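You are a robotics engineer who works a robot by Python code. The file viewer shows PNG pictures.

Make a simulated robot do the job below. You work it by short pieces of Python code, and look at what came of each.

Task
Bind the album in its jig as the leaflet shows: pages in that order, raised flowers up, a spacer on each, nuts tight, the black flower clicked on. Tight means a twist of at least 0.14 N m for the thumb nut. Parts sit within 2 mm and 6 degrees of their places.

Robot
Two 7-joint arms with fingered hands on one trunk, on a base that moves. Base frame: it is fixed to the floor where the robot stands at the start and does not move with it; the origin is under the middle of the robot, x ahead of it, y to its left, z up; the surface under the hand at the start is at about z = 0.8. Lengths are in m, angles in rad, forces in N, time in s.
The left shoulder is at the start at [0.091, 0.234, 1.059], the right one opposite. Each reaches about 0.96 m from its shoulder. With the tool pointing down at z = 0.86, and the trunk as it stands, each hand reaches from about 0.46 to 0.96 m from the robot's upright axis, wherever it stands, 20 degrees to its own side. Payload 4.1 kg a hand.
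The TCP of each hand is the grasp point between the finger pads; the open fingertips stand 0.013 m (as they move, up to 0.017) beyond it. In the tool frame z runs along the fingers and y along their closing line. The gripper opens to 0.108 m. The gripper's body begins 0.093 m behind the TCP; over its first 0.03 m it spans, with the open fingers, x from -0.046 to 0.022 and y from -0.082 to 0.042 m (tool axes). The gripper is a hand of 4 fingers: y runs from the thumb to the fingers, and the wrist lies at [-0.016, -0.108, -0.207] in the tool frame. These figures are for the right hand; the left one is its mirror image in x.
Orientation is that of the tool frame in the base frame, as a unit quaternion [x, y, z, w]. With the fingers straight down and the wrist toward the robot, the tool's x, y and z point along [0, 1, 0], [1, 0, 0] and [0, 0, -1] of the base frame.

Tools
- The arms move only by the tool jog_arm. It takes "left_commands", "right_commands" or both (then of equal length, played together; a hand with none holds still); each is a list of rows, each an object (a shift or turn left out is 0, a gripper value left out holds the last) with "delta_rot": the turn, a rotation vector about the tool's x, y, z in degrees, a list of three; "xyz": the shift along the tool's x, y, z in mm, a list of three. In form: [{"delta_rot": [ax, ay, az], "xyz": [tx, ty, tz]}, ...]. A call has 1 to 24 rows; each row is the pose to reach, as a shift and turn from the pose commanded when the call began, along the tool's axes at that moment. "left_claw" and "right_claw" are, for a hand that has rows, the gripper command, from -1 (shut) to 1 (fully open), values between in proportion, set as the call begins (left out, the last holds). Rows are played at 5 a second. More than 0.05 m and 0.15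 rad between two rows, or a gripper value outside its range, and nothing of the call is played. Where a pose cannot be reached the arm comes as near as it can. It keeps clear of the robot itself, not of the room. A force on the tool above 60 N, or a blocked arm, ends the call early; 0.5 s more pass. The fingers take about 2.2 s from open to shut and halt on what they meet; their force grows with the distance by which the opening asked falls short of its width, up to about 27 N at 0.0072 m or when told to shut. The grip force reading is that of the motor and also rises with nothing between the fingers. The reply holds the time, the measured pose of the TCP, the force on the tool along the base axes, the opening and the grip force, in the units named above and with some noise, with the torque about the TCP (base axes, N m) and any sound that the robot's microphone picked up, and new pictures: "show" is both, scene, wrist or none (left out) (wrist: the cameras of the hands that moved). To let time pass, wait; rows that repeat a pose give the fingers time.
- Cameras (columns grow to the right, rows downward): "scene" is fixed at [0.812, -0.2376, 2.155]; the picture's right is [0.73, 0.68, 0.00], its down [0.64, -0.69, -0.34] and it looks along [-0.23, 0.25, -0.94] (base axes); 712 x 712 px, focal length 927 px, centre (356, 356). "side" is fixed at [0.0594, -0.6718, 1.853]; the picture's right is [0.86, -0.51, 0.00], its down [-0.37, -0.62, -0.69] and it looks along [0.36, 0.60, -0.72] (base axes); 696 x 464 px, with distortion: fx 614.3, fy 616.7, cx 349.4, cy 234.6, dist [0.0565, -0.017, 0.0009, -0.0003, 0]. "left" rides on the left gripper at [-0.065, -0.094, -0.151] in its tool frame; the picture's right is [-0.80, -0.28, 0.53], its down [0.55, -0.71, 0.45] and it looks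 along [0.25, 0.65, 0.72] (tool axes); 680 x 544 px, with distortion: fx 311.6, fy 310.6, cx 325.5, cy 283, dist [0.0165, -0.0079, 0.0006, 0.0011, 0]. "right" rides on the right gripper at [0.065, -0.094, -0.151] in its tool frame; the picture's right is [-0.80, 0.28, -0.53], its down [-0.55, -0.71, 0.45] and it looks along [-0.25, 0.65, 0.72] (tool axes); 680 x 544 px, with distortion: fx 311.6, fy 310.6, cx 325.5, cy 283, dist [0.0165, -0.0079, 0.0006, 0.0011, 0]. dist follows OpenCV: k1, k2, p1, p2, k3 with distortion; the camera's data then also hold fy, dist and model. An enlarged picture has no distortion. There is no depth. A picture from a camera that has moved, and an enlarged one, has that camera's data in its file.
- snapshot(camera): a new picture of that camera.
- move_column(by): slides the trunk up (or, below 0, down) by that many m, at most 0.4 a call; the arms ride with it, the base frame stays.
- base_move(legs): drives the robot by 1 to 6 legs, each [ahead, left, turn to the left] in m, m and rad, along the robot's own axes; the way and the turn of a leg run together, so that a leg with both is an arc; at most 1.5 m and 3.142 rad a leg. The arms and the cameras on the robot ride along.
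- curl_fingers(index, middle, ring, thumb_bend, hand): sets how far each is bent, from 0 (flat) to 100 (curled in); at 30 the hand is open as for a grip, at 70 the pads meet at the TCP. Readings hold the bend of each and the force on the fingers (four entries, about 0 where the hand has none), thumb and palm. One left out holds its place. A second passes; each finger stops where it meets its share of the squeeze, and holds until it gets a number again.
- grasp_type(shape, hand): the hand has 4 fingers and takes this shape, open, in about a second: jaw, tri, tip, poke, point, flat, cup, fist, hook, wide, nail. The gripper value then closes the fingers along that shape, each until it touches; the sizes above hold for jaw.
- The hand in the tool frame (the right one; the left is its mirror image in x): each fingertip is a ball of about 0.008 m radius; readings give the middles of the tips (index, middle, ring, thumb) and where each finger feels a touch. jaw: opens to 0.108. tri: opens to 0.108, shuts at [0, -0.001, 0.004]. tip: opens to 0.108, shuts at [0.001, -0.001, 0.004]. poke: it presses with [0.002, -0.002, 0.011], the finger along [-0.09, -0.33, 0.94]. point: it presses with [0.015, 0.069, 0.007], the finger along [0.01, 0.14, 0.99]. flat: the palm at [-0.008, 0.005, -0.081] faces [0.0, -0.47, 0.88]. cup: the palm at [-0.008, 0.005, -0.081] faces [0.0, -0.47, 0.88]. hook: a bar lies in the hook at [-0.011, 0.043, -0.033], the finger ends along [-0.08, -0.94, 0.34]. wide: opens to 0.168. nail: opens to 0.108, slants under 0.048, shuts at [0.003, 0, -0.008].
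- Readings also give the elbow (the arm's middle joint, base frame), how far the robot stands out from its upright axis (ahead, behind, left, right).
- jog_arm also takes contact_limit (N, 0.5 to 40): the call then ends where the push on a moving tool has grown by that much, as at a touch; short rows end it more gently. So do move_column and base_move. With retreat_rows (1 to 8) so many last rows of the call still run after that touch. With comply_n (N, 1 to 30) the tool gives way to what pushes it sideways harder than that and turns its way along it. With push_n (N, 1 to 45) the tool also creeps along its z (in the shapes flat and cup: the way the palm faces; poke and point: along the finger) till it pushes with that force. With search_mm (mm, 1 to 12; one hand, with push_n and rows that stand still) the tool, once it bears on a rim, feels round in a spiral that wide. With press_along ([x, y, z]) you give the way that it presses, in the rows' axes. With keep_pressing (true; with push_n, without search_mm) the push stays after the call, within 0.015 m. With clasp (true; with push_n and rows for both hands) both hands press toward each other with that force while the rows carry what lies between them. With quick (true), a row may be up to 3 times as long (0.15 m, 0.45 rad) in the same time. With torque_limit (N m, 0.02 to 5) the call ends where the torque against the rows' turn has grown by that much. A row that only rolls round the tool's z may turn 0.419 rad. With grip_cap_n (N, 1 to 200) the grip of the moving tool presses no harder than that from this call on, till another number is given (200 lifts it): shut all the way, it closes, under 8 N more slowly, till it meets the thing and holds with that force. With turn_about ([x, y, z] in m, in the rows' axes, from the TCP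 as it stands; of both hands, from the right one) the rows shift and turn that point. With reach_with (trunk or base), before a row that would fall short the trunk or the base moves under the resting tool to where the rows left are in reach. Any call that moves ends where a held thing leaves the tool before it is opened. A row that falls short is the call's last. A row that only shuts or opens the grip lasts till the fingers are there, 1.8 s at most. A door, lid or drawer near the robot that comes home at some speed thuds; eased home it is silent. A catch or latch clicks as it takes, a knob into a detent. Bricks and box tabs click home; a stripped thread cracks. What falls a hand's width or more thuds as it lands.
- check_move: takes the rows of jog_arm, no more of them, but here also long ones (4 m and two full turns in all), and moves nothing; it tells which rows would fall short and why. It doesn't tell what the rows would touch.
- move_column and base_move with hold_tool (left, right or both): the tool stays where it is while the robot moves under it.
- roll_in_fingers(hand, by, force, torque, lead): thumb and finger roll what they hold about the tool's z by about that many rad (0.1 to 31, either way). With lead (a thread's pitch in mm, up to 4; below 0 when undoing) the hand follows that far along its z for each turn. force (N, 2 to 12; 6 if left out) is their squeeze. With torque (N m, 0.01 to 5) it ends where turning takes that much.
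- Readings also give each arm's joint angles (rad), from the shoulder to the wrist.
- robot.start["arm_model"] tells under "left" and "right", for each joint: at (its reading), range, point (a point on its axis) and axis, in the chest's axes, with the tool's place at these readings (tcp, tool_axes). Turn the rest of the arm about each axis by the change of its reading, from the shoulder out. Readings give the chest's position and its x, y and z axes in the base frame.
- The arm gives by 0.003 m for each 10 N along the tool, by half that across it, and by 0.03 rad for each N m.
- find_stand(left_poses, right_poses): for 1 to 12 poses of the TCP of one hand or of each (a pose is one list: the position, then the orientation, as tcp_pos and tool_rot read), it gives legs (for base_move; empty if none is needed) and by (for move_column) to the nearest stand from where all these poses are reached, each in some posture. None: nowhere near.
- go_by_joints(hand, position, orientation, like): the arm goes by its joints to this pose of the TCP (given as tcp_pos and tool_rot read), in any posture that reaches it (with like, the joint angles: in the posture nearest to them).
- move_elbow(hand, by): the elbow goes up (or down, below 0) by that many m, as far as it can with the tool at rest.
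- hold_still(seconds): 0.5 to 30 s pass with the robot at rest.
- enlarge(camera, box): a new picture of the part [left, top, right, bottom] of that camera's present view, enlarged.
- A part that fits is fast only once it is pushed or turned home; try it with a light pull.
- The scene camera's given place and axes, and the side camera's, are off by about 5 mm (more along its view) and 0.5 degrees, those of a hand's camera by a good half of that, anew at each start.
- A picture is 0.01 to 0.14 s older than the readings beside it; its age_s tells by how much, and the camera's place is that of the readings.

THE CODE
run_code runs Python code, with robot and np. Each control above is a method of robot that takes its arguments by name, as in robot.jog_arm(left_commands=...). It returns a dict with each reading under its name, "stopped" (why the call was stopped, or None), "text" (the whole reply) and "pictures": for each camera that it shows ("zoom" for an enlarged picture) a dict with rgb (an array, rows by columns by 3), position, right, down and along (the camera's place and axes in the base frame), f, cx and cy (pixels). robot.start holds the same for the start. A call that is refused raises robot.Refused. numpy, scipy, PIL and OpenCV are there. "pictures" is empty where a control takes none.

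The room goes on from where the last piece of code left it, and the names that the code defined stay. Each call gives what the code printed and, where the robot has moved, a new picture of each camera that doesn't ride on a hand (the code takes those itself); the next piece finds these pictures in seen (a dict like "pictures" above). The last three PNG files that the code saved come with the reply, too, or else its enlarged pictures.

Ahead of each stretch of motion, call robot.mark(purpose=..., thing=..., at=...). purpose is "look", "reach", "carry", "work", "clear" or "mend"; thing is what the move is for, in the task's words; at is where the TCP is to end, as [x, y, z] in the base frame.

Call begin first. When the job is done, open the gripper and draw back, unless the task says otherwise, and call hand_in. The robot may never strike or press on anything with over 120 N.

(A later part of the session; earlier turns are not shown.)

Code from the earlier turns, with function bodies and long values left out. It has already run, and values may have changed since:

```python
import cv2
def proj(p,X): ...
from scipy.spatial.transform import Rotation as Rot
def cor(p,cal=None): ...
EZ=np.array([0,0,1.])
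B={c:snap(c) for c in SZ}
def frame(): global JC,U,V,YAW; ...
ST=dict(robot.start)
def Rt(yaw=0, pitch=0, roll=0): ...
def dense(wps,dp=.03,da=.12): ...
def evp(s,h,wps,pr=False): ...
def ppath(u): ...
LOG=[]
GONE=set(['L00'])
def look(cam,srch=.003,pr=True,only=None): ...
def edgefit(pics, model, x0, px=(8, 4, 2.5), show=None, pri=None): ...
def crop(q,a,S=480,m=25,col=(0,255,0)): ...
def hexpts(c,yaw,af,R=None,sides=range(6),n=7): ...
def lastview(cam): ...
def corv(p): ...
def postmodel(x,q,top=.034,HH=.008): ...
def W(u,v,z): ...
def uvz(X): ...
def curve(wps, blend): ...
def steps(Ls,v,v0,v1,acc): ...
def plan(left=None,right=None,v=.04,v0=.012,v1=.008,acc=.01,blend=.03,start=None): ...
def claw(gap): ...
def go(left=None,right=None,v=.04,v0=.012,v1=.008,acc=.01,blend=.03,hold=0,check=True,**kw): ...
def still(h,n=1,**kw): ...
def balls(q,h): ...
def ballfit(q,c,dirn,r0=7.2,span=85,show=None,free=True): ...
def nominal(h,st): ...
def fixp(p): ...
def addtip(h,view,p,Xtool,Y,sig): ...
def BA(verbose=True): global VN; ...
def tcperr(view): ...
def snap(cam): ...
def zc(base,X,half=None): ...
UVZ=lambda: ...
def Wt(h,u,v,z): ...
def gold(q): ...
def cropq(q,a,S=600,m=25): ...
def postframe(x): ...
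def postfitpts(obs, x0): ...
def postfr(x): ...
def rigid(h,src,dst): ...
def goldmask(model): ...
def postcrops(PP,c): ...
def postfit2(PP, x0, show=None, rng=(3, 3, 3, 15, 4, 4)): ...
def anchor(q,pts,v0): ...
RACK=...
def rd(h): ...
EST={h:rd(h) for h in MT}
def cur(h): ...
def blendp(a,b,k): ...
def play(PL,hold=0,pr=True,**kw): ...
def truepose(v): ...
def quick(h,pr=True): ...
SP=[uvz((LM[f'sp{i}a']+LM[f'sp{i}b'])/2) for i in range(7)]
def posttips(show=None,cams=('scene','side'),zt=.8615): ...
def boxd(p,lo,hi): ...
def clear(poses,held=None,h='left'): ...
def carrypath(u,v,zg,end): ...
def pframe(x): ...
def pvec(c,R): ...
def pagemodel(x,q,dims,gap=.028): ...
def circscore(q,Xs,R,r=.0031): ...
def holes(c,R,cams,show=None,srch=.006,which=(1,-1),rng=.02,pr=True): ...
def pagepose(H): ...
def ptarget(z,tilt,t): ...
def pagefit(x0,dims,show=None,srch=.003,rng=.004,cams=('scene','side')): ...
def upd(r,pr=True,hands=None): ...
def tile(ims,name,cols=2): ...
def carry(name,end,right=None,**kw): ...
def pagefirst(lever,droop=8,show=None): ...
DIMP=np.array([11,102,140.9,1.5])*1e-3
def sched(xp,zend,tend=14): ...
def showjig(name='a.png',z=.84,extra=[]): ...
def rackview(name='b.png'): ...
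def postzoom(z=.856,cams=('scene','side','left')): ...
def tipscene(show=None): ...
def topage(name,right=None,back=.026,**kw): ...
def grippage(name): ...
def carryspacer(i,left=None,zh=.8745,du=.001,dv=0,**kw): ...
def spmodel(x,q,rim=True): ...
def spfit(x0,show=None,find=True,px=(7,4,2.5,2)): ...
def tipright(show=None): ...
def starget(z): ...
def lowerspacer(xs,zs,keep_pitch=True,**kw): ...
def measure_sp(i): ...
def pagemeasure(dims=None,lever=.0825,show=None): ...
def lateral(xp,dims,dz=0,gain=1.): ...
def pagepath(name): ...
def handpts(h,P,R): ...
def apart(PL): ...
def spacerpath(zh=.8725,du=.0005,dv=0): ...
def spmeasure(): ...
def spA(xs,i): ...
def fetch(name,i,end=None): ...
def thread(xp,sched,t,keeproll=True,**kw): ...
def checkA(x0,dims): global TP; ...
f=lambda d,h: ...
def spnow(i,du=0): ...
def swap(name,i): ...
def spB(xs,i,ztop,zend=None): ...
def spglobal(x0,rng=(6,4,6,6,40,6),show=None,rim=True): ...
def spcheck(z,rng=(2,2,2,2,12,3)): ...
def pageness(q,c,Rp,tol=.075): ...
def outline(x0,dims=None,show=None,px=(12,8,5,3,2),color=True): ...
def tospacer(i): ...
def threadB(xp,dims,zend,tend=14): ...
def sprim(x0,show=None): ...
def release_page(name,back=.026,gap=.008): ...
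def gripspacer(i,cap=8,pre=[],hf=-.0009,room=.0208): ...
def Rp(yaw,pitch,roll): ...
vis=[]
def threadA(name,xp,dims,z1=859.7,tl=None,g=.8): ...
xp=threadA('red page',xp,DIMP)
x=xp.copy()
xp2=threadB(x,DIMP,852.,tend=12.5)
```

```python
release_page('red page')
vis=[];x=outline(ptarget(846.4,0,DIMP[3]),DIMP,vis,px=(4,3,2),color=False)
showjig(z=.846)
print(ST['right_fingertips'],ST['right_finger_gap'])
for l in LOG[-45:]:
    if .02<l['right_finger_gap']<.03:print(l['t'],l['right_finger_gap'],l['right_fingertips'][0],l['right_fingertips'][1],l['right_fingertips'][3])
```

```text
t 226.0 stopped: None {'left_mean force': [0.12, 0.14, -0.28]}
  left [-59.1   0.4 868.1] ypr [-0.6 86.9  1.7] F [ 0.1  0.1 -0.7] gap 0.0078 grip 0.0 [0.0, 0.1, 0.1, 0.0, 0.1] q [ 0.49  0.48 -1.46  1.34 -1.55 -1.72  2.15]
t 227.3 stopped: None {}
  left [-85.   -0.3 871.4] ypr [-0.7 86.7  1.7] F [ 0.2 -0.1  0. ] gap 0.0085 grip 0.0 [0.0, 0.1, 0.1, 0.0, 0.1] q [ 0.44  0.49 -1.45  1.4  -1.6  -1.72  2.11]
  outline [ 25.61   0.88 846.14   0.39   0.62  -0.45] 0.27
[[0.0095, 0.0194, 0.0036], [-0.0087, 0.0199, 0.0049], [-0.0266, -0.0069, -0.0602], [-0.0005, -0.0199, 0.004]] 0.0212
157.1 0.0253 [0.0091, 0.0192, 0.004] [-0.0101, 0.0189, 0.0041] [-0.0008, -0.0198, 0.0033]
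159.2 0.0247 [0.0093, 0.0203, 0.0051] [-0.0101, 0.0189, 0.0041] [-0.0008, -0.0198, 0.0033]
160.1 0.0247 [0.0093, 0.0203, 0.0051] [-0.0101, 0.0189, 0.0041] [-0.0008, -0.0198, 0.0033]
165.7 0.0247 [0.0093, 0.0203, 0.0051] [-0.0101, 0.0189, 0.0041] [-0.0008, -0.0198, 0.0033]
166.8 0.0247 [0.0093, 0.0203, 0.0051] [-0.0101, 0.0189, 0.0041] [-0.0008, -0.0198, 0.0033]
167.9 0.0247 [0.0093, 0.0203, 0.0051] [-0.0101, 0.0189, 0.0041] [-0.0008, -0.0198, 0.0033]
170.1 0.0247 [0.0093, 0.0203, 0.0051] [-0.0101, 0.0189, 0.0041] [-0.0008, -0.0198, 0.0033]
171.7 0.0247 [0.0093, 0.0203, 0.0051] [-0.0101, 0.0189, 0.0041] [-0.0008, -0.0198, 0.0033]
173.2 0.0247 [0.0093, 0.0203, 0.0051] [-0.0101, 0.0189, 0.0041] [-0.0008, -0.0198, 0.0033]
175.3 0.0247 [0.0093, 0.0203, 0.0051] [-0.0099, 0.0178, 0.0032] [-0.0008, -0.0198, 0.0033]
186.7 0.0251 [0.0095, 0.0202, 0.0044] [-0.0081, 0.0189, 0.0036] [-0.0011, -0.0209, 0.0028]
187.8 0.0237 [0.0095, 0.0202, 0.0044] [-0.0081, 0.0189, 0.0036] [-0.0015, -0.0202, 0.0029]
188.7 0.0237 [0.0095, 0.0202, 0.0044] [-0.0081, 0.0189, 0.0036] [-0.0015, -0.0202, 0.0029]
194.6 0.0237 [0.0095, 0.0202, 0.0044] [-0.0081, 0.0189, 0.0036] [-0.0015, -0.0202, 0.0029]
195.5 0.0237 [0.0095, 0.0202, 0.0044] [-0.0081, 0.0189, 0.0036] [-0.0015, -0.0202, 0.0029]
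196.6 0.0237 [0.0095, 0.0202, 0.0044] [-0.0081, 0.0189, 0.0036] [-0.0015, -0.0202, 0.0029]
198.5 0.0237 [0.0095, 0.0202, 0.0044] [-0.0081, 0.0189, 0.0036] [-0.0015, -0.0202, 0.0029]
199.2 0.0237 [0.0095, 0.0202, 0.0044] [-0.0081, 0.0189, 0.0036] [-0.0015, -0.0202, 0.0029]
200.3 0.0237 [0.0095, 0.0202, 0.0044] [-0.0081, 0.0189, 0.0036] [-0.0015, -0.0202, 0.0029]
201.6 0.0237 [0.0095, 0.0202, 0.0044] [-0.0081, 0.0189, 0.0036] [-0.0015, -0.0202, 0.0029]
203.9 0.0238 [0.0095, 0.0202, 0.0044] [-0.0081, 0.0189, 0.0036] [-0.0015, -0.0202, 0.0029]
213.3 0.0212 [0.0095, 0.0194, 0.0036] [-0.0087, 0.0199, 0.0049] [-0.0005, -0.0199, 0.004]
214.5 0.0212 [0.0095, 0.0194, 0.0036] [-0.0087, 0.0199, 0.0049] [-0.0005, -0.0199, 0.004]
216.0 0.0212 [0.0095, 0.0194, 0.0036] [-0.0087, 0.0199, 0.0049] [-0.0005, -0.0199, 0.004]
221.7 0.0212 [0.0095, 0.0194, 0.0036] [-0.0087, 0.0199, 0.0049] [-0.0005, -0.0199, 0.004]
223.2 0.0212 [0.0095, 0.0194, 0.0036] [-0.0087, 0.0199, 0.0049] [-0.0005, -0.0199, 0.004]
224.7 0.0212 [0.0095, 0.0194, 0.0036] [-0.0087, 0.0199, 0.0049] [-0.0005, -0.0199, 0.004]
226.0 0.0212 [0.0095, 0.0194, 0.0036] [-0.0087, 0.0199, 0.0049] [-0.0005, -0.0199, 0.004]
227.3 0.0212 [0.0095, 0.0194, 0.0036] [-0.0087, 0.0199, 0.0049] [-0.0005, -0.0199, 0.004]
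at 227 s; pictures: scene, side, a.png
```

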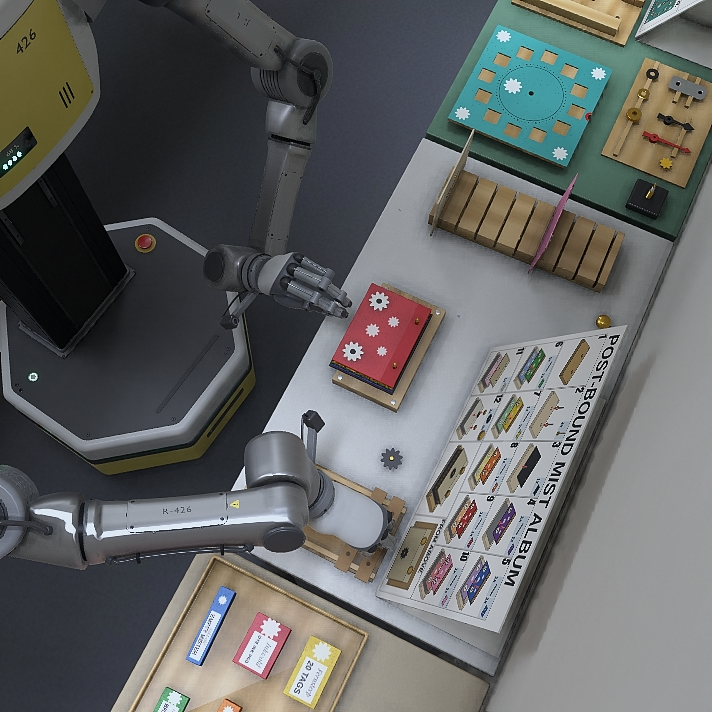

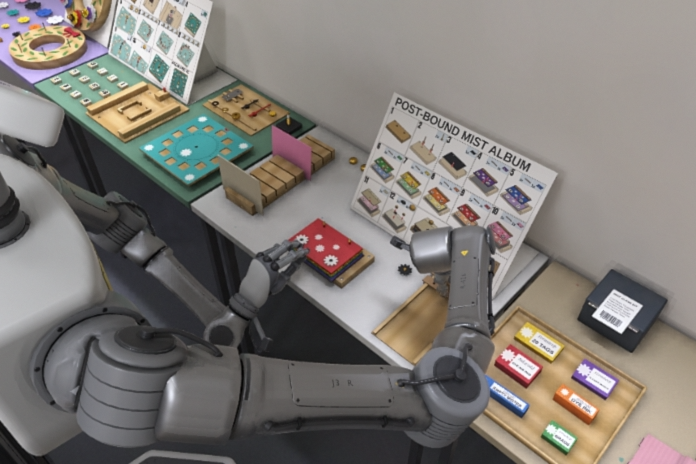

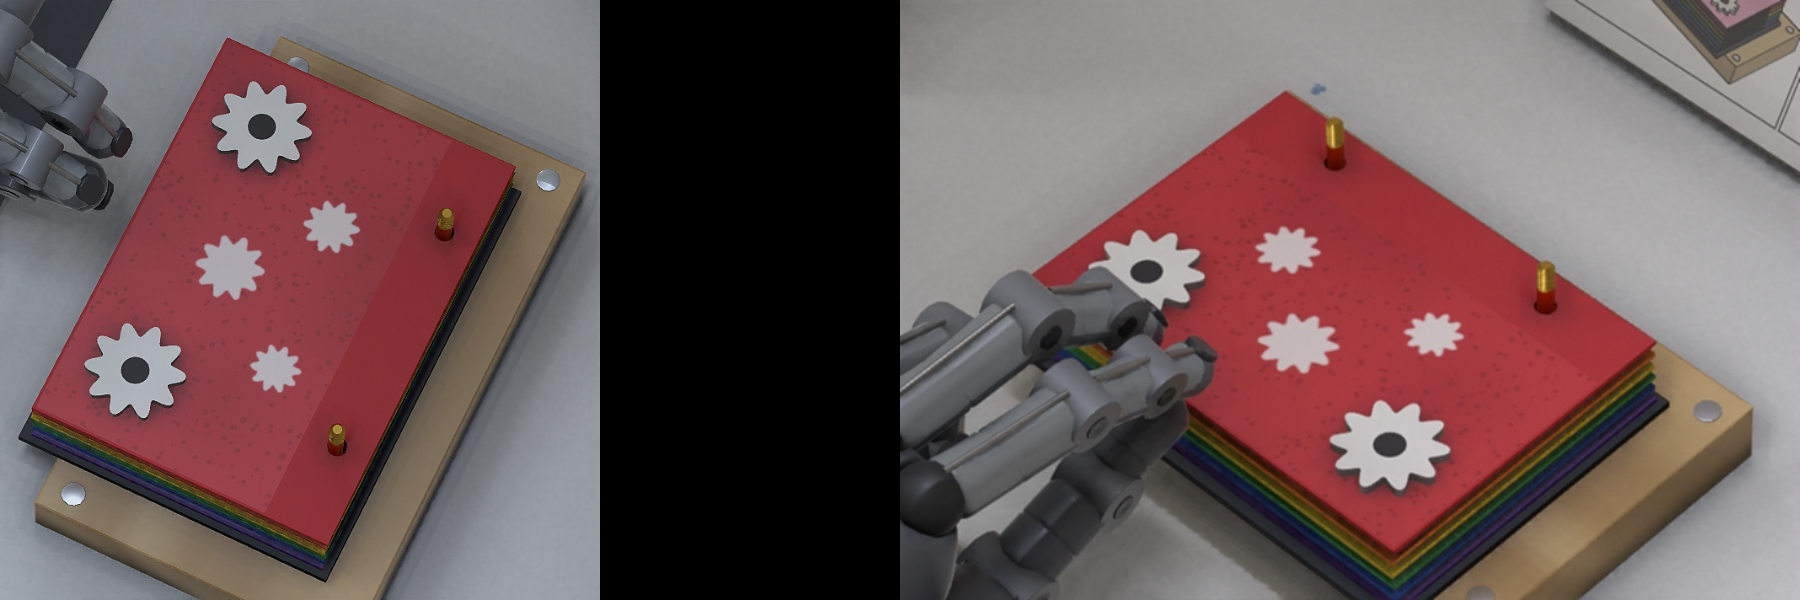

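```python
PT=tipscene()
print(uvz(cur('right')[0])*1e3);v_=quick('right');print(uvz(cur('right')[0])*1e3,uvz(truepose(v_)[0])*1e3)
u,v,z=SP[5]
tile([zc(B['right'],W(u+.01,v,z+.01),90)['rgb'],cv2.resize(zc(B['scene'],W(u+.03,v,z+.02),60)['rgb'],(544,544))],'b.png',2)
```

```text
tip L [ 25.27  40.09 862.5 ] 2.99 0.01  tip R [ 25.37 -39.92 862.5 ] 2.97 0.01
[  81.9192 -274.622   839.943 ]
right45 ['sp5a', 'sp6a']
  true-read [-0.15 -0.53  0.59]
  true-est [1.64 0.09 0.6 ]
[  82.9019 -274.5663  840.3047] [  83.5571 -274.5292  840.5458]
at 227 s; pictures: b.png
```

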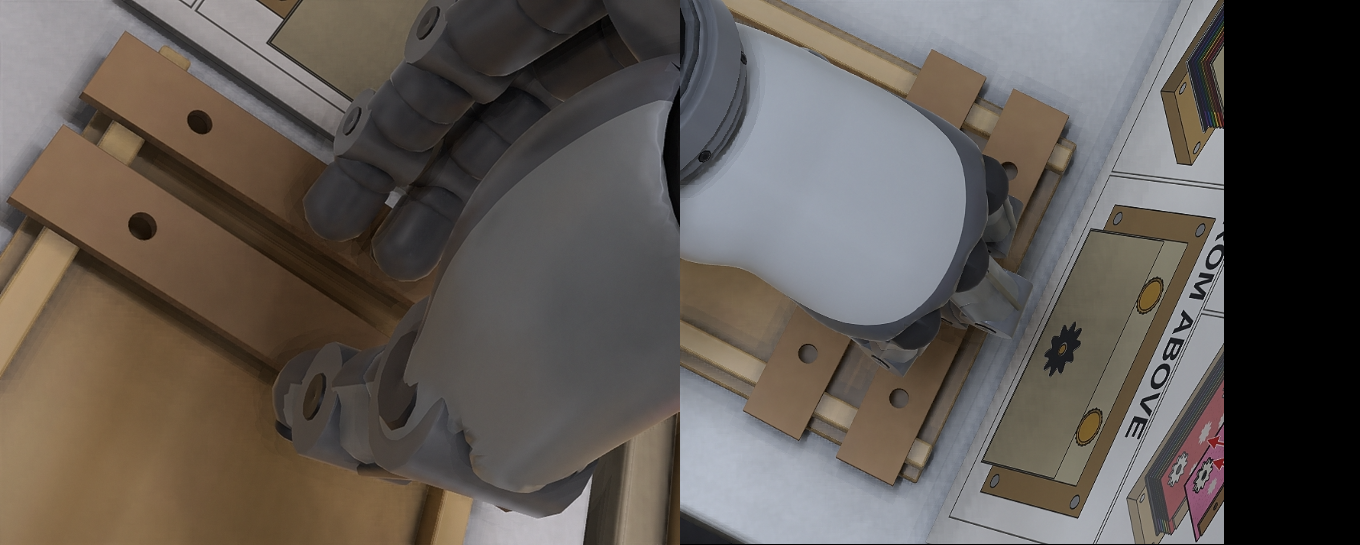

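```python
EST['right']=blendp(EST['right'],truepose(v_),.9)
def gripspacer(i,cap=8,pre=[],hf=-.0009,room=.0208,de=.0032):
    GONE.update({f'sp{i}a',f'sp{i}b'})
    u,v,z=SP[i];gap=(SP[i+1][0]-u-.02) if i<6 else .008
    f=lambda d,h:(W(u+.010+d-.0189,v,z+h+.004),Rt())
    D=room-gap
    robot.mark(purpose='reach',thing=f'spacer {i+1}',at=f(-D+.006,hf)[0].tolist())
    h0=uvz(cur('right')[0])[2]-z-.004
    wp=[f(*p) for p in pre]+[f(de,h) for h in(.016,.011) if h<h0-.002]+[f(de-.0003,.007)]
    n=int(np.ceil((de+D-.0013)/.005));wp+=[f(d,.0064) for d in np.linspace(de,-D+.0013,n+1)[1:]]
    wp+=[f(-D+.0045,.005),f(-D+.006,.0022),f(-D+.006,hf)]
    r=play({'right':wp},contact_limit=5)
    assert not r['stopped']
    print('  touch',ST.get('right_touch'))
    r=still('right',1,right_claw=-1,grip_cap_n=cap);print('  after',ST['right_fingertips'],ST.get('right_touch'))
    B['right']=snap('right')
    tile([zc(B['right'],W(u-D,v+.01,z),75)['rgb'],cv2.resize(zc(B['scene'],W(u+.01,v,z),60)['rgb'],(544,544))],'b.png',2)
    assert ST['right_finger_gap']>.012 and min(ST['right_finger forces'][:2])>.8
gripspacer(5)
```

```text
t 229.5 stopped: None {}
  right [  72.5 -274.7  817.9] ypr [ 0.2  0.1 -0.1] F [ 0.5 -0.  -0.2] gap 0.0247 grip 0.1 [0.0, 0.0, 0.0, 0.0, 0.0] q [ 0.97  0.71 -1.04  1.31 -2.37  0.93 -2.4 ]
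  touch None
t 230.4 stopped: None {'right_mean force': [0.16, 0.2, 0.24]}
  right [  72.7 -274.9  818.3] ypr [ 0.2  0.1 -0.1] F [ 0.1 -0.2  0.1] gap 0.0153 grip 7.8 [2.8, 3.3, 0.1, 0.0, 6.0] q [ 0.97  0.72 -1.04  1.31 -2.37  0.93 -2.4 ]
  after [[0.0086, 0.0157, 0.0042], [-0.0096, 0.0133, 0.0044], [-0.0271, -0.0071, -0.0625], [-0.0003, -0.0168, 0.0032]] [[0.01, 0.0105, 0.0042], [-0.008, 0.0086, 0.0047], None, [-0.0008, -0.0113, 0.0029]]
at 230 s; pictures: scene, side, b.png
```

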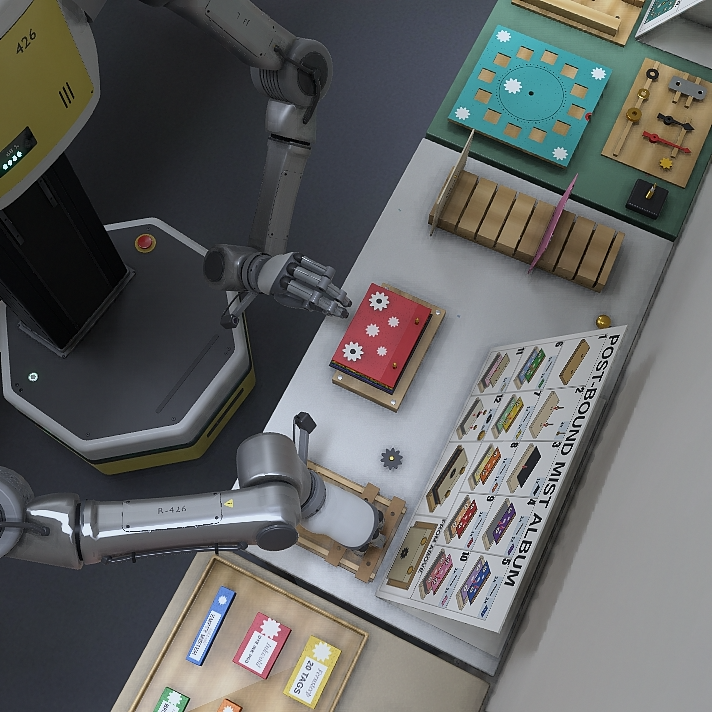

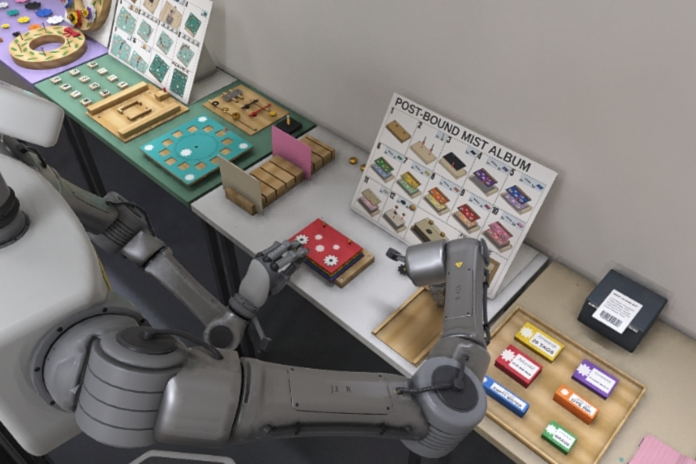

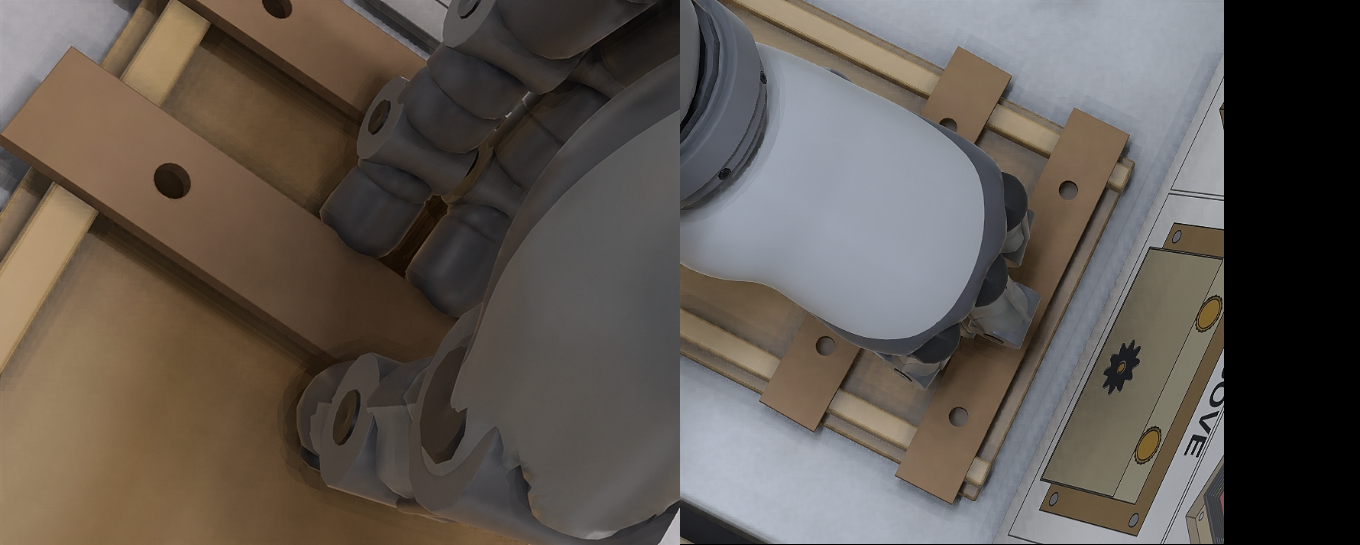

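```python
rackview('a.png')
quick('right');vis=[]
xs0=spglobal(np.array([72,-274.7,815,-2,0,0.]),(4,3,1.5,5,3,2),show=vis,rim=False);tile(vis,'c.png',2)
```

```text
right46 ['sp6a']
  true-read [-0.35 -0.41 -0.23]
  true-est [-0.14 -0.24 -0.06]
  global [  71.26 -273.65  814.48   -3.42    0.5    -0.55] -7.99 [  70.81 -273.75  815.31   -2.89    2.19    0.21] 0.21
at 230 s; pictures: a.png, c.png
```

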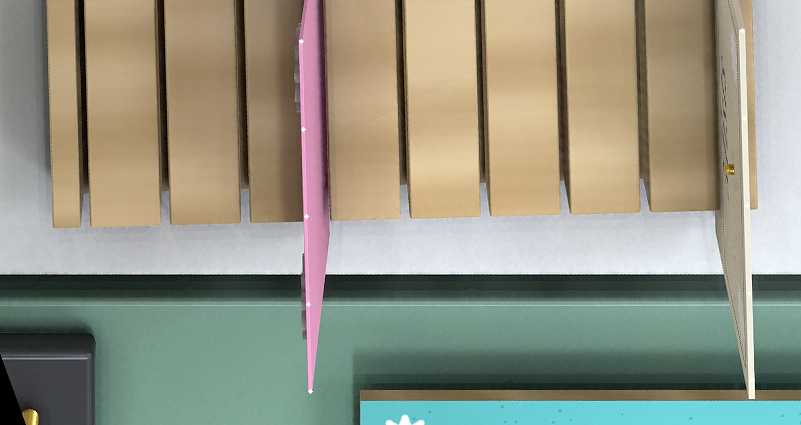

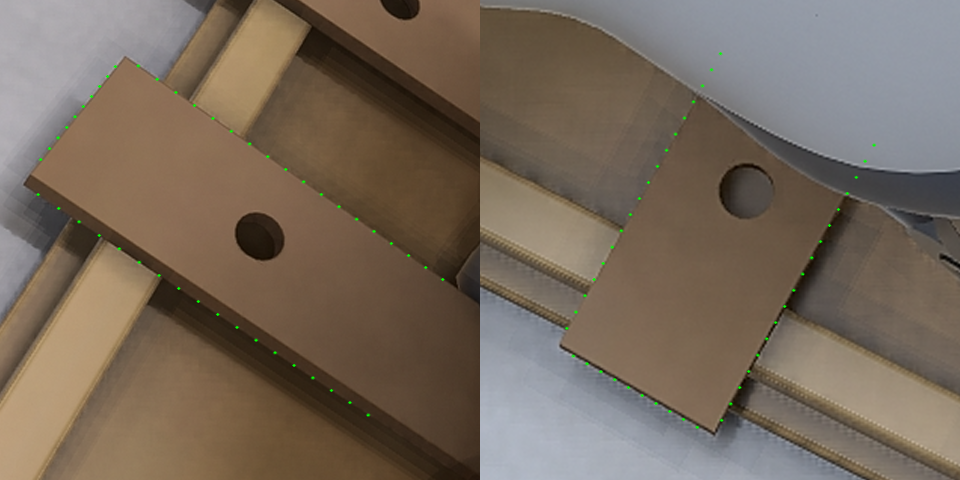

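```python
def swap(name,i,xs0,lp=None,**kw):
    x=xs0.copy();x[2]=815;x[4:]=0
    Pe,Re=rigid('right',pframe(x),pframe(starget(869.5)))
    P,R=cur('right');p=uvz(P)
    rt=[(P+np.array([0,0,.035])-(.006*U if p[0]>.09 else 0),R),(W(min(p[0],.06)*.5+.005,-.17,.905),Rt()),(Pe+np.array([0,0,.028])-.02*V,Re),(Pe,Re)]
    lp=lp or pagepath(name)
    PL=plan(left=lp,right=rt,v=.04,v0=.01,v1=.007,blend=.028);a=apart(PL);print('  apart',a,clear(PL['left'][:-3]));assert a[0]>.03
    robot.mark(purpose='carry',thing=f'spacer {i+1}',at=PL['right'][-1][0].tolist())
    go(left=lp,right=rt,v=.04,v0=.01,v1=.007,blend=.028,left_claw=claw(kw.get('gap',.0105)))
    quick('right',False);vis=[]
    xs=spfit(starget(869.5),vis);tile(vis,'b.png',2);print(xs-starget(xs[2]),ST.get('right_touch'));return xs
xs=swap('pink',5,xs0)
```

```text
apart (np.float64(0.079), 9, 17) {}
t 235.1 stopped: None {}
  left [148.1 281.6 921.8] ypr [ 1.6  0.1 -0.1] F [-0.1  0.1  0.5] gap 0.0082 grip 0.1 [0.0, 0.0, 0.0, 0.1, 0.1] q [ 0.8   1.12 -0.95  1.67  0.77 -1.03  1.02]
  right [ 27.1  -1.6 873.1] ypr [ 3.1  0.2 -0. ] F [ 0.6 -0.3  0.5] gap 0.0149 grip 8.2 [3.3, 4.1, 0.0, 0.1, 7.3] q [ 1.17  0.29 -1.11  1.38 -2.55  1.3  -2.05]
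  spacer [ 25.55   0.53 870.04   0.87   0.    -0.08] [ 25.77   0.49 869.86   0.54   2.06  -0.52] 0.15
[ 0.4492  0.4099  0.      0.4715  2.0643 -0.5206] [[0.0103, 0.0101, 0.004], [-0.0093, 0.0089, 0.0045], None, [-0.0009, -0.0107, 0.0027]]
at 235 s; pictures: scene, side, b.png
```

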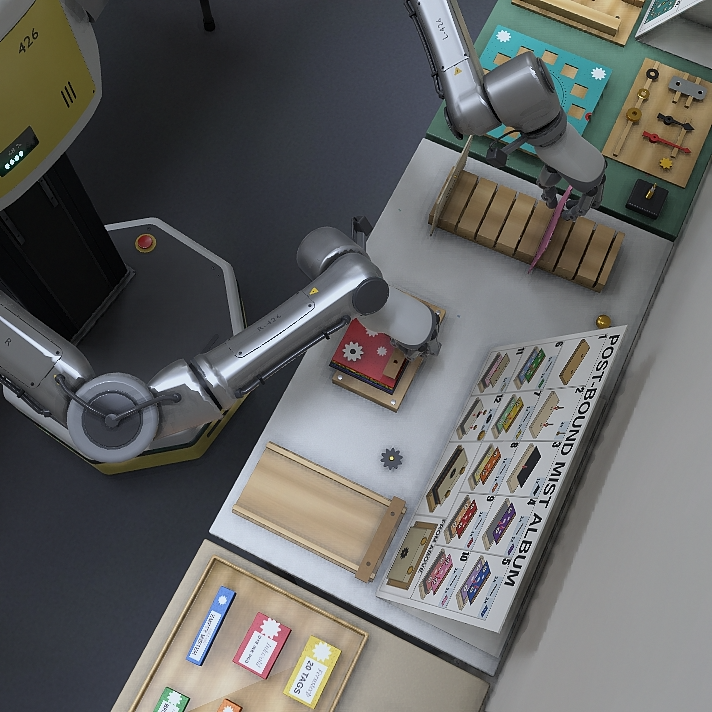

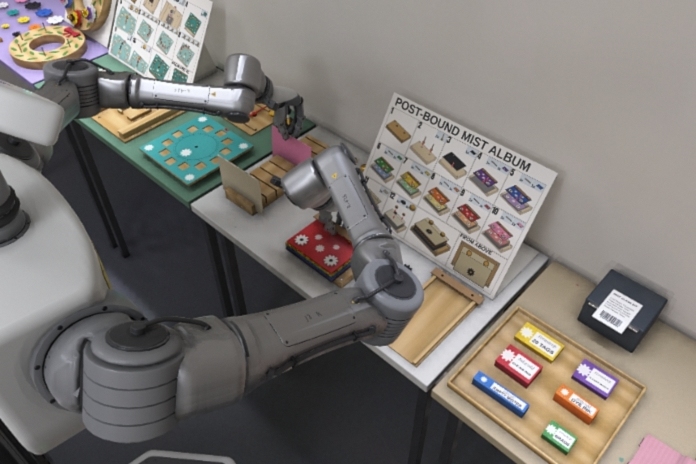

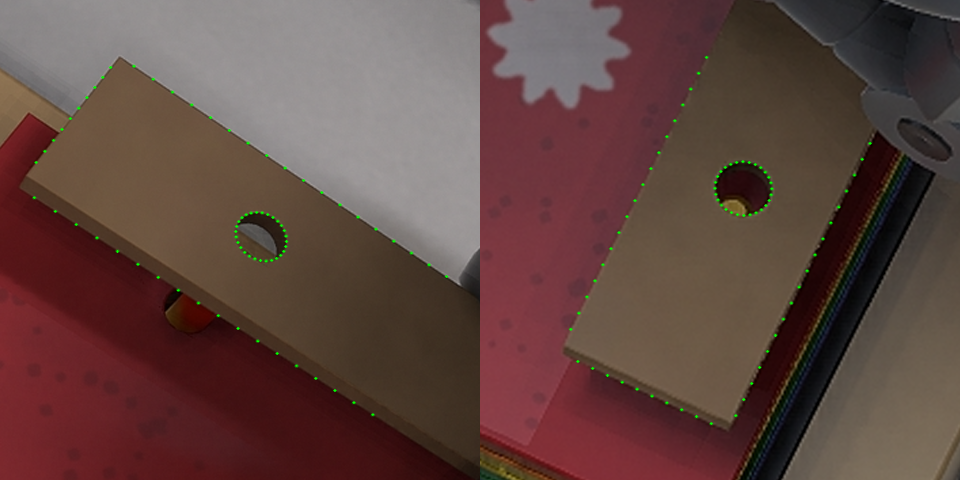

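```python
xs[4]=min(xs[4],1.9)
xs=spA(xs,5)
```

```text
t 236.4 stopped: None {}
  right [ 24.9  -2.3 864.3] ypr [ 2.6 -0.3  0.4] F [ 0.9 -0.6  0.2] gap 0.015 grip 7.6 [3.7, 4.0, 0.0, 0.1, 7.6] q [ 1.14  0.28 -1.1   1.37 -2.57  1.29 -2.05]
  spacer [ 25.32   0.08 860.5    0.07   0.     0.  ] [ 24.54  -0.43 860.85  -0.01   1.94   1.26] 0.15
  off [-0.78 -0.51  0.35 -0.08  1.94  1.26]
Traceback (most recent call last):
  File "code113", line 2, in <module>
    xs=spA(xs,5)
  File "code63", line 6, in spA
    assert abs(d[2])<1.3 and abs(d[5])<1.2 and np.hypot(d[0],d[1])<1.1
           ^^^^^^^^^^^^^^^^^^^^^^^^^^^^^^^^^^^^^^^^^^^^^^^^^^^^^^^^^^^
AssertionError
at 236 s; pictures: scene, side, b.png
```

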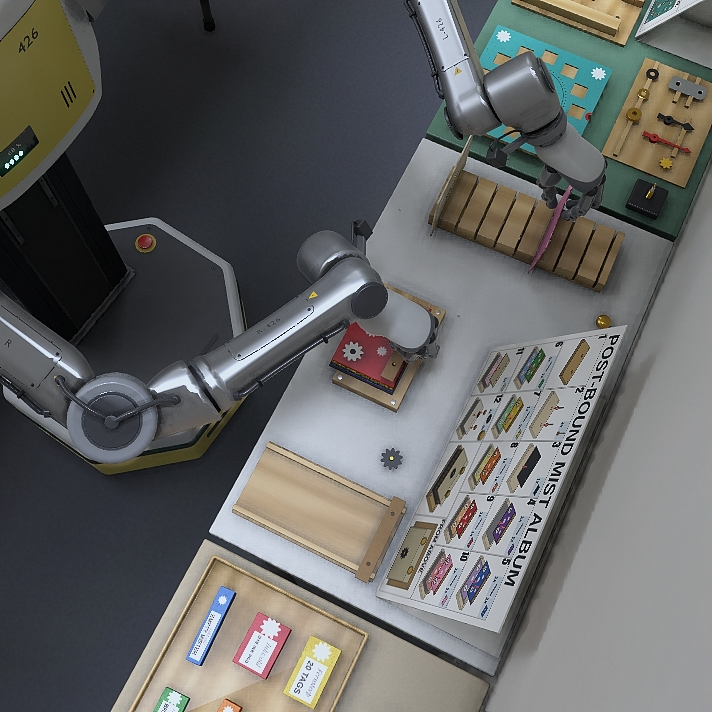

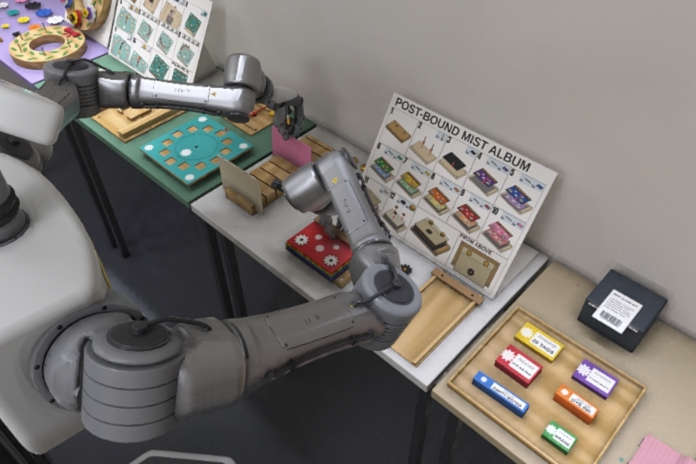

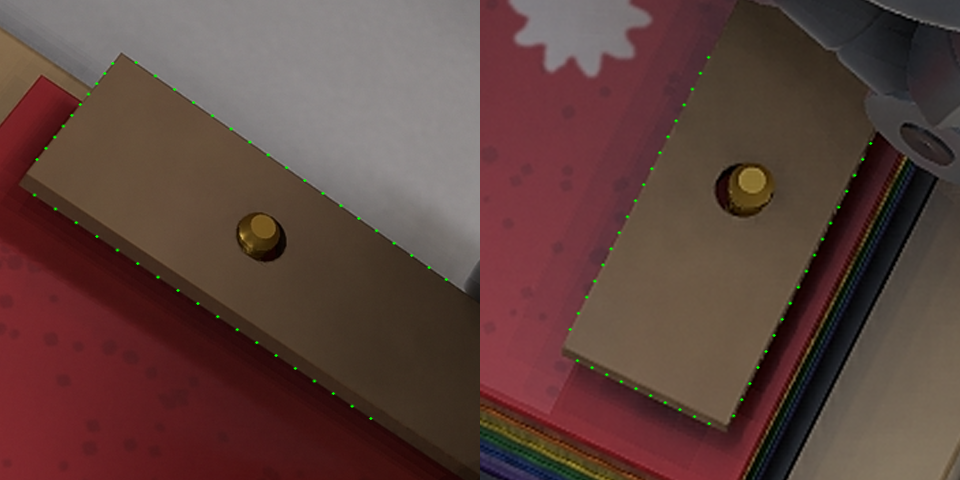

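```python
xs=np.array([24.54,-.43,860.85,-.01,1.9,1.26]);t=starget(860.85);x=xs.copy();x[[0,1,5]]=t[[0,1,5]]+np.array([.85,.85,.7])*(xs-t)[[0,1,5]]
r=lowerspacer(x,[860.4,859.3,858,856.6],contact_limit=2.5)
quick('right',False);vis=[];xs=spfit(starget(856.6),vis,find=False,px=(8,5,3,2));print(xs-starget(856.6),ST.get('right_touch'));tile(vis,'b.png',2)
```

```text
t 237.7 stopped: None {}
  right [ 27.3  -1.3 858.2] ypr [ 2.7  0.  -0.3] F [-0.5 -0.2 -0.8] gap 0.0156 grip 8.1 [3.5, 4.2, 0.0, 0.0, 7.6] q [ 1.14  0.27 -1.11  1.36 -2.58  1.29 -2.05]
  spacer [ 25.32   0.08 856.6    0.07   0.     0.  ] [ 25.11   0.39 856.11   0.18   2.62   0.2 ] 0.13
[-0.2088  0.312  -0.4866  0.1085  2.6154  0.2023] [[0.0097, 0.0091, 0.0041], [-0.0086, 0.0098, 0.0044], None, [-0.0008, -0.0109, 0.0031]]
at 238 s; pictures: scene, side, b.png
```

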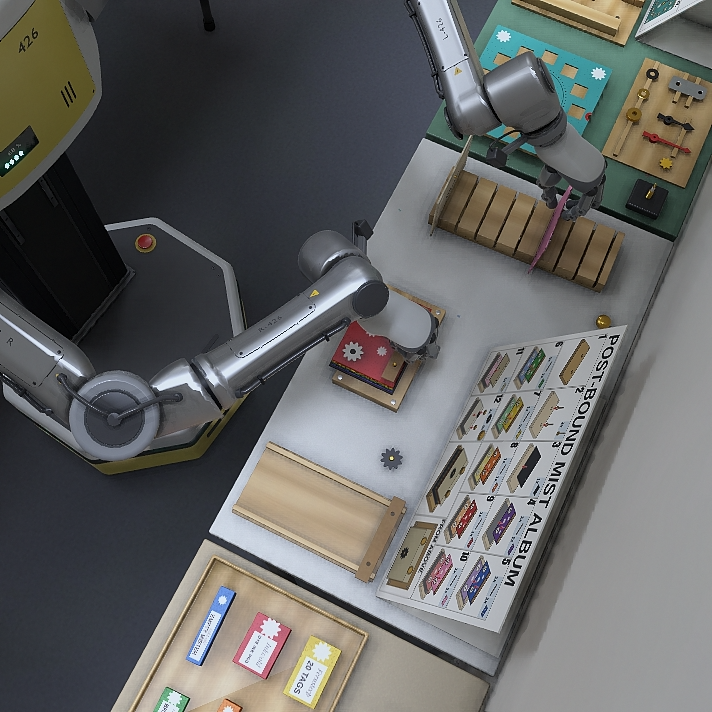

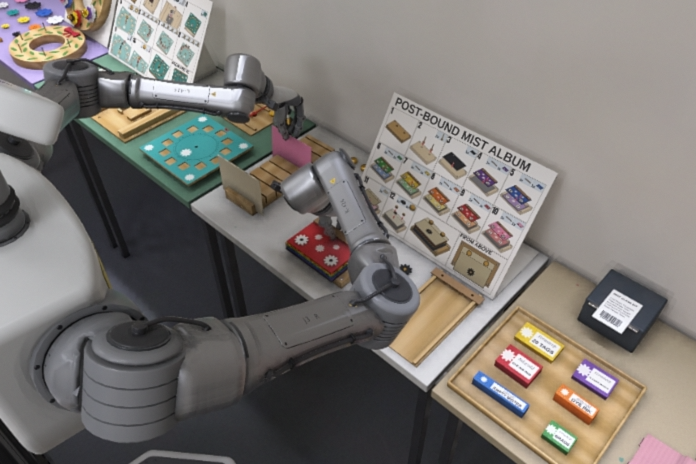

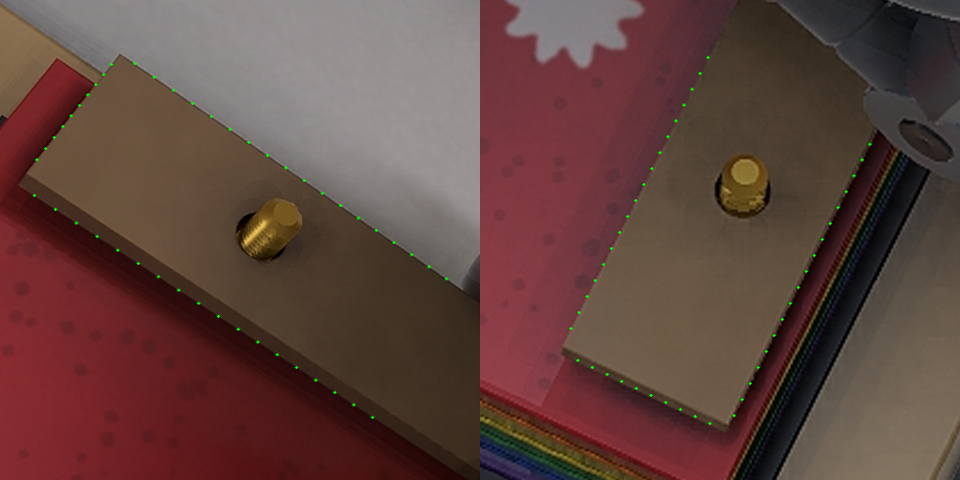

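```python
robot.mark(purpose='clear',thing='spacer 6',at=W(.025,0,.895).tolist())
still('right',1,right_claw=claw(.0235))
quick('right',False);vis=[];xs=spfit(starget(849.4),vis,find=False,px=(6,4,3,2))
measure_sp(6)
def lookrack(name):
    B['left']=snap('left');u,v,z=RACK[name]
    q=cor(zc(B['left'],W(u,v,z),80));im=q['rgb'].copy()
    for s in np.linspace(-.07,.07,15):
        a=proj(q,W(u-s*.028,v+s,z));cv2.circle(im,(int(a[0]),int(a[1])),2,(0,255,0),-1)
    return [cv2.resize(im,(600,480)),cv2.resize(zc(B['scene'],W(u,v,z),60)['rgb'],(480,480))]
tile(vis+lookrack('pink'),'b.png',2)
```

```text
t 239.0 stopped: None {'right_mean force': [-0.04, -0.07, 0.07]}
  right [ 27.3  -1.4 858.3] ypr [ 2.7  0.  -0.3] F [0.1 0.2 0.3] gap 0.0251 grip 0.1 [0.2, 0.0, 0.0, 0.0, 0.1] q [ 1.14  0.27 -1.11  1.36 -2.58  1.29 -2.05]
  spacer [ 25.32   0.08 849.4    0.07   0.     0.  ] [ 25.74   0.39 848.75  -0.36  -6.23  -1.37] 0.43
  spacer 6 [ 116.6  -274.87  815.02] yaw -0.2
at 239 s; pictures: scene, side, b.png
```

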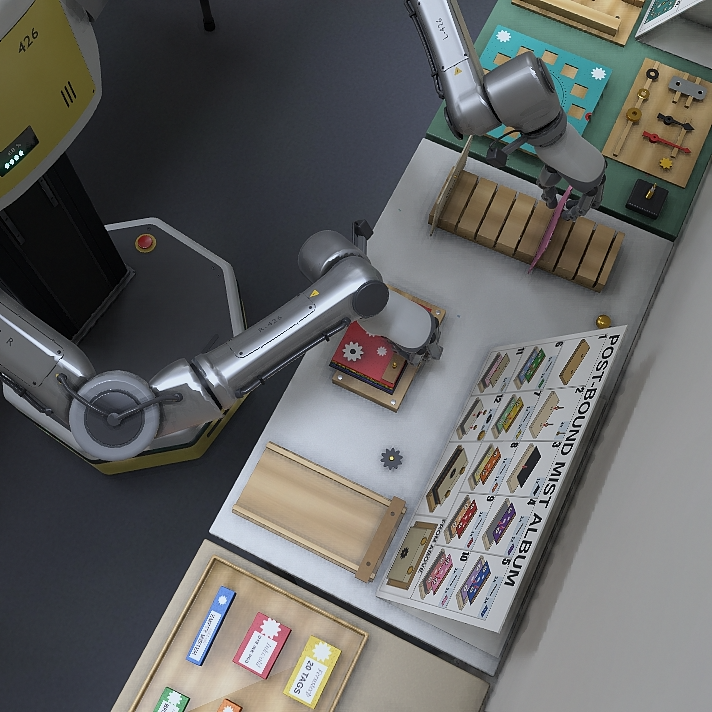

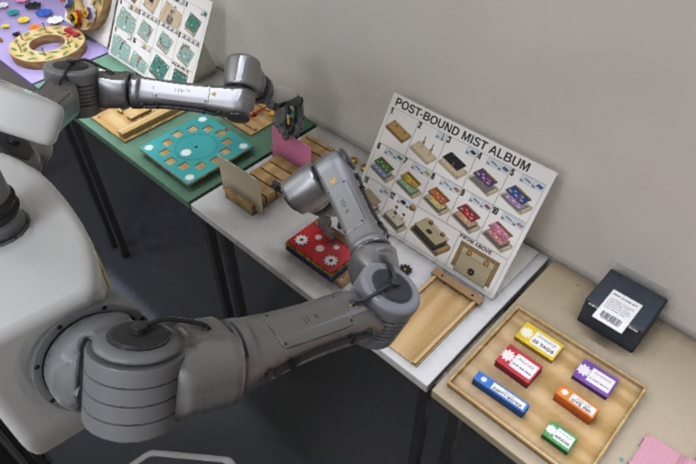

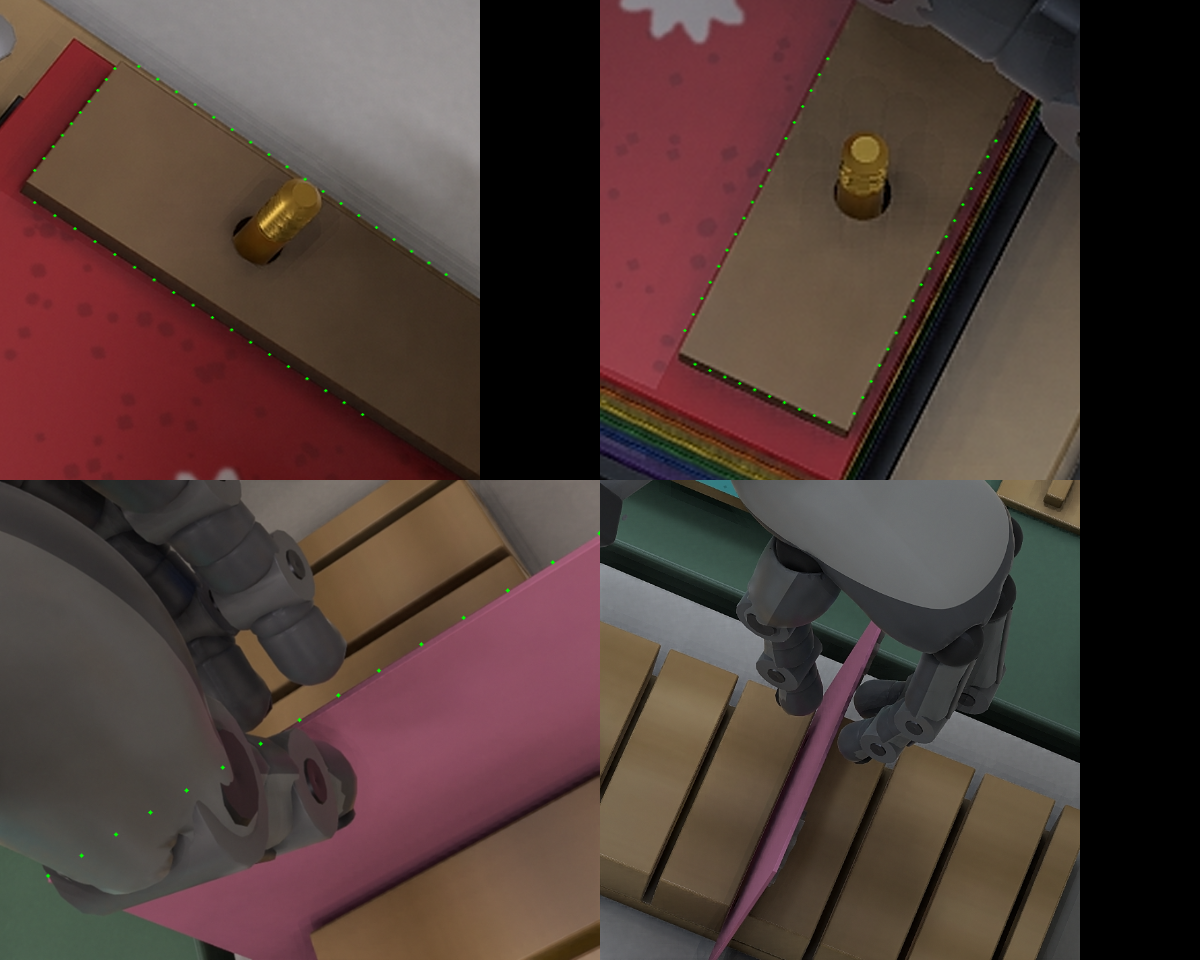

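```python
def nailpose(un,zn,p,v=None):
    R=Rt(0,p);return W(un,SP[6][1] if v is None else v,zn)-R@np.array([0,.0182,.013]),R
P,R=cur('right');u,v,z=SP[6]
rt=[(W(*(uvz(P)[:2]),.897),blendp((P,R),(P,Rt()),.4)[1]),(W(.045,-.17,.905),Rt(0,3)),(W(.102,v+.015,.88),Rt(0,7)),nailpose(u+.0135,.83,7)]
print(uvz(rt[-1][0]))
fetch('pink',rt,end=(W(-.0595,0,.885),Rp(-.5,89,1.5)))
vis=[];xp=pagemeasure(show=vis);print(xp-ptarget(xp[2],xp[4],DIMP[3]));tile([cv2.resize(v,(300,300)) for v in vis],'b.png',6)
```

```text
[ 0.1104 -0.2749  0.8407]
t 240.1 stopped: None {}
  left [149.7 281.7 904.6] ypr [ 1.6  0.1 -0.1] F [-0.5 -0.1 -0.4] gap 0.0082 grip 0.0 [0.0, 0.0, 0.1, 0.1, 0.1] q [ 0.78  1.1  -0.96  1.64  0.74 -1.    1.02]
t 241.0 stopped: None {'left_mean force': [-0.3, 0.04, 0.19]}
  left [149.7 281.5 905. ] ypr [ 1.6  0.1 -0.1] F [ 0.3 -0.1 -0.2] gap 0.0 grip 14.8 [5.2, 4.3, 0.0, 0.1, 9.5] q [ 0.78  1.1  -0.96  1.64  0.74 -1.    1.02]
[[-0.009, 0.0055, 0.0054], [0.0082, 0.0069, 0.0036], [0.0268, -0.006, -0.062], [-0.0008, -0.0072, 0.0029]] [[-0.009, 0.001, 0.0042], [0.0102, 0.0019, 0.0024], None, [-0.0012, -0.0007, 0.003]]
  apart (np.float64(0.074), 9, 20)
  clear {'table': (0.006, 0)}
t 246.7 stopped: None {}
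  left [-59.1  -0.6 884.2] ypr [-0.4 88.7  1.7] F [-0.9  0.3  0.3] gap 0.0 grip 15.2 [6.8, 5.2, 0.0, 0.0, 12.2] q [ 0.49  0.49 -1.44  1.36 -1.58 -1.72  2.13]
  right [ 111.1 -275.   841.3] ypr [-0.1  6.8  0.1] F [0.2 0.1 0.3] gap 0.0255 grip 0.1 [0.0, 0.0, 0.0, 0.0, 0.0] q [ 1.    0.7  -1.04  1.27 -2.44  0.84 -2.35]
  hole [ 28.56  33.01 873.  ] res [0.01 0.01] [[6.11, 0.02], [5.88, 0.05]]
  hole [ 22.45 -46.66 873.7 ] res [0. 0.] [[6.06, 0.03], [6.25, 0.02]]
  page [ 25.5   -6.82 873.35  -4.46   7.9   -0.51] [ 25.51  -6.86 873.52  -4.47   8.27  -0.72] pitch 79.91 res 0.17
[ 0.0858 -6.9404  0.     -4.5442  0.     -0.7165]
at 247 s; pictures: scene, side, b.png
```

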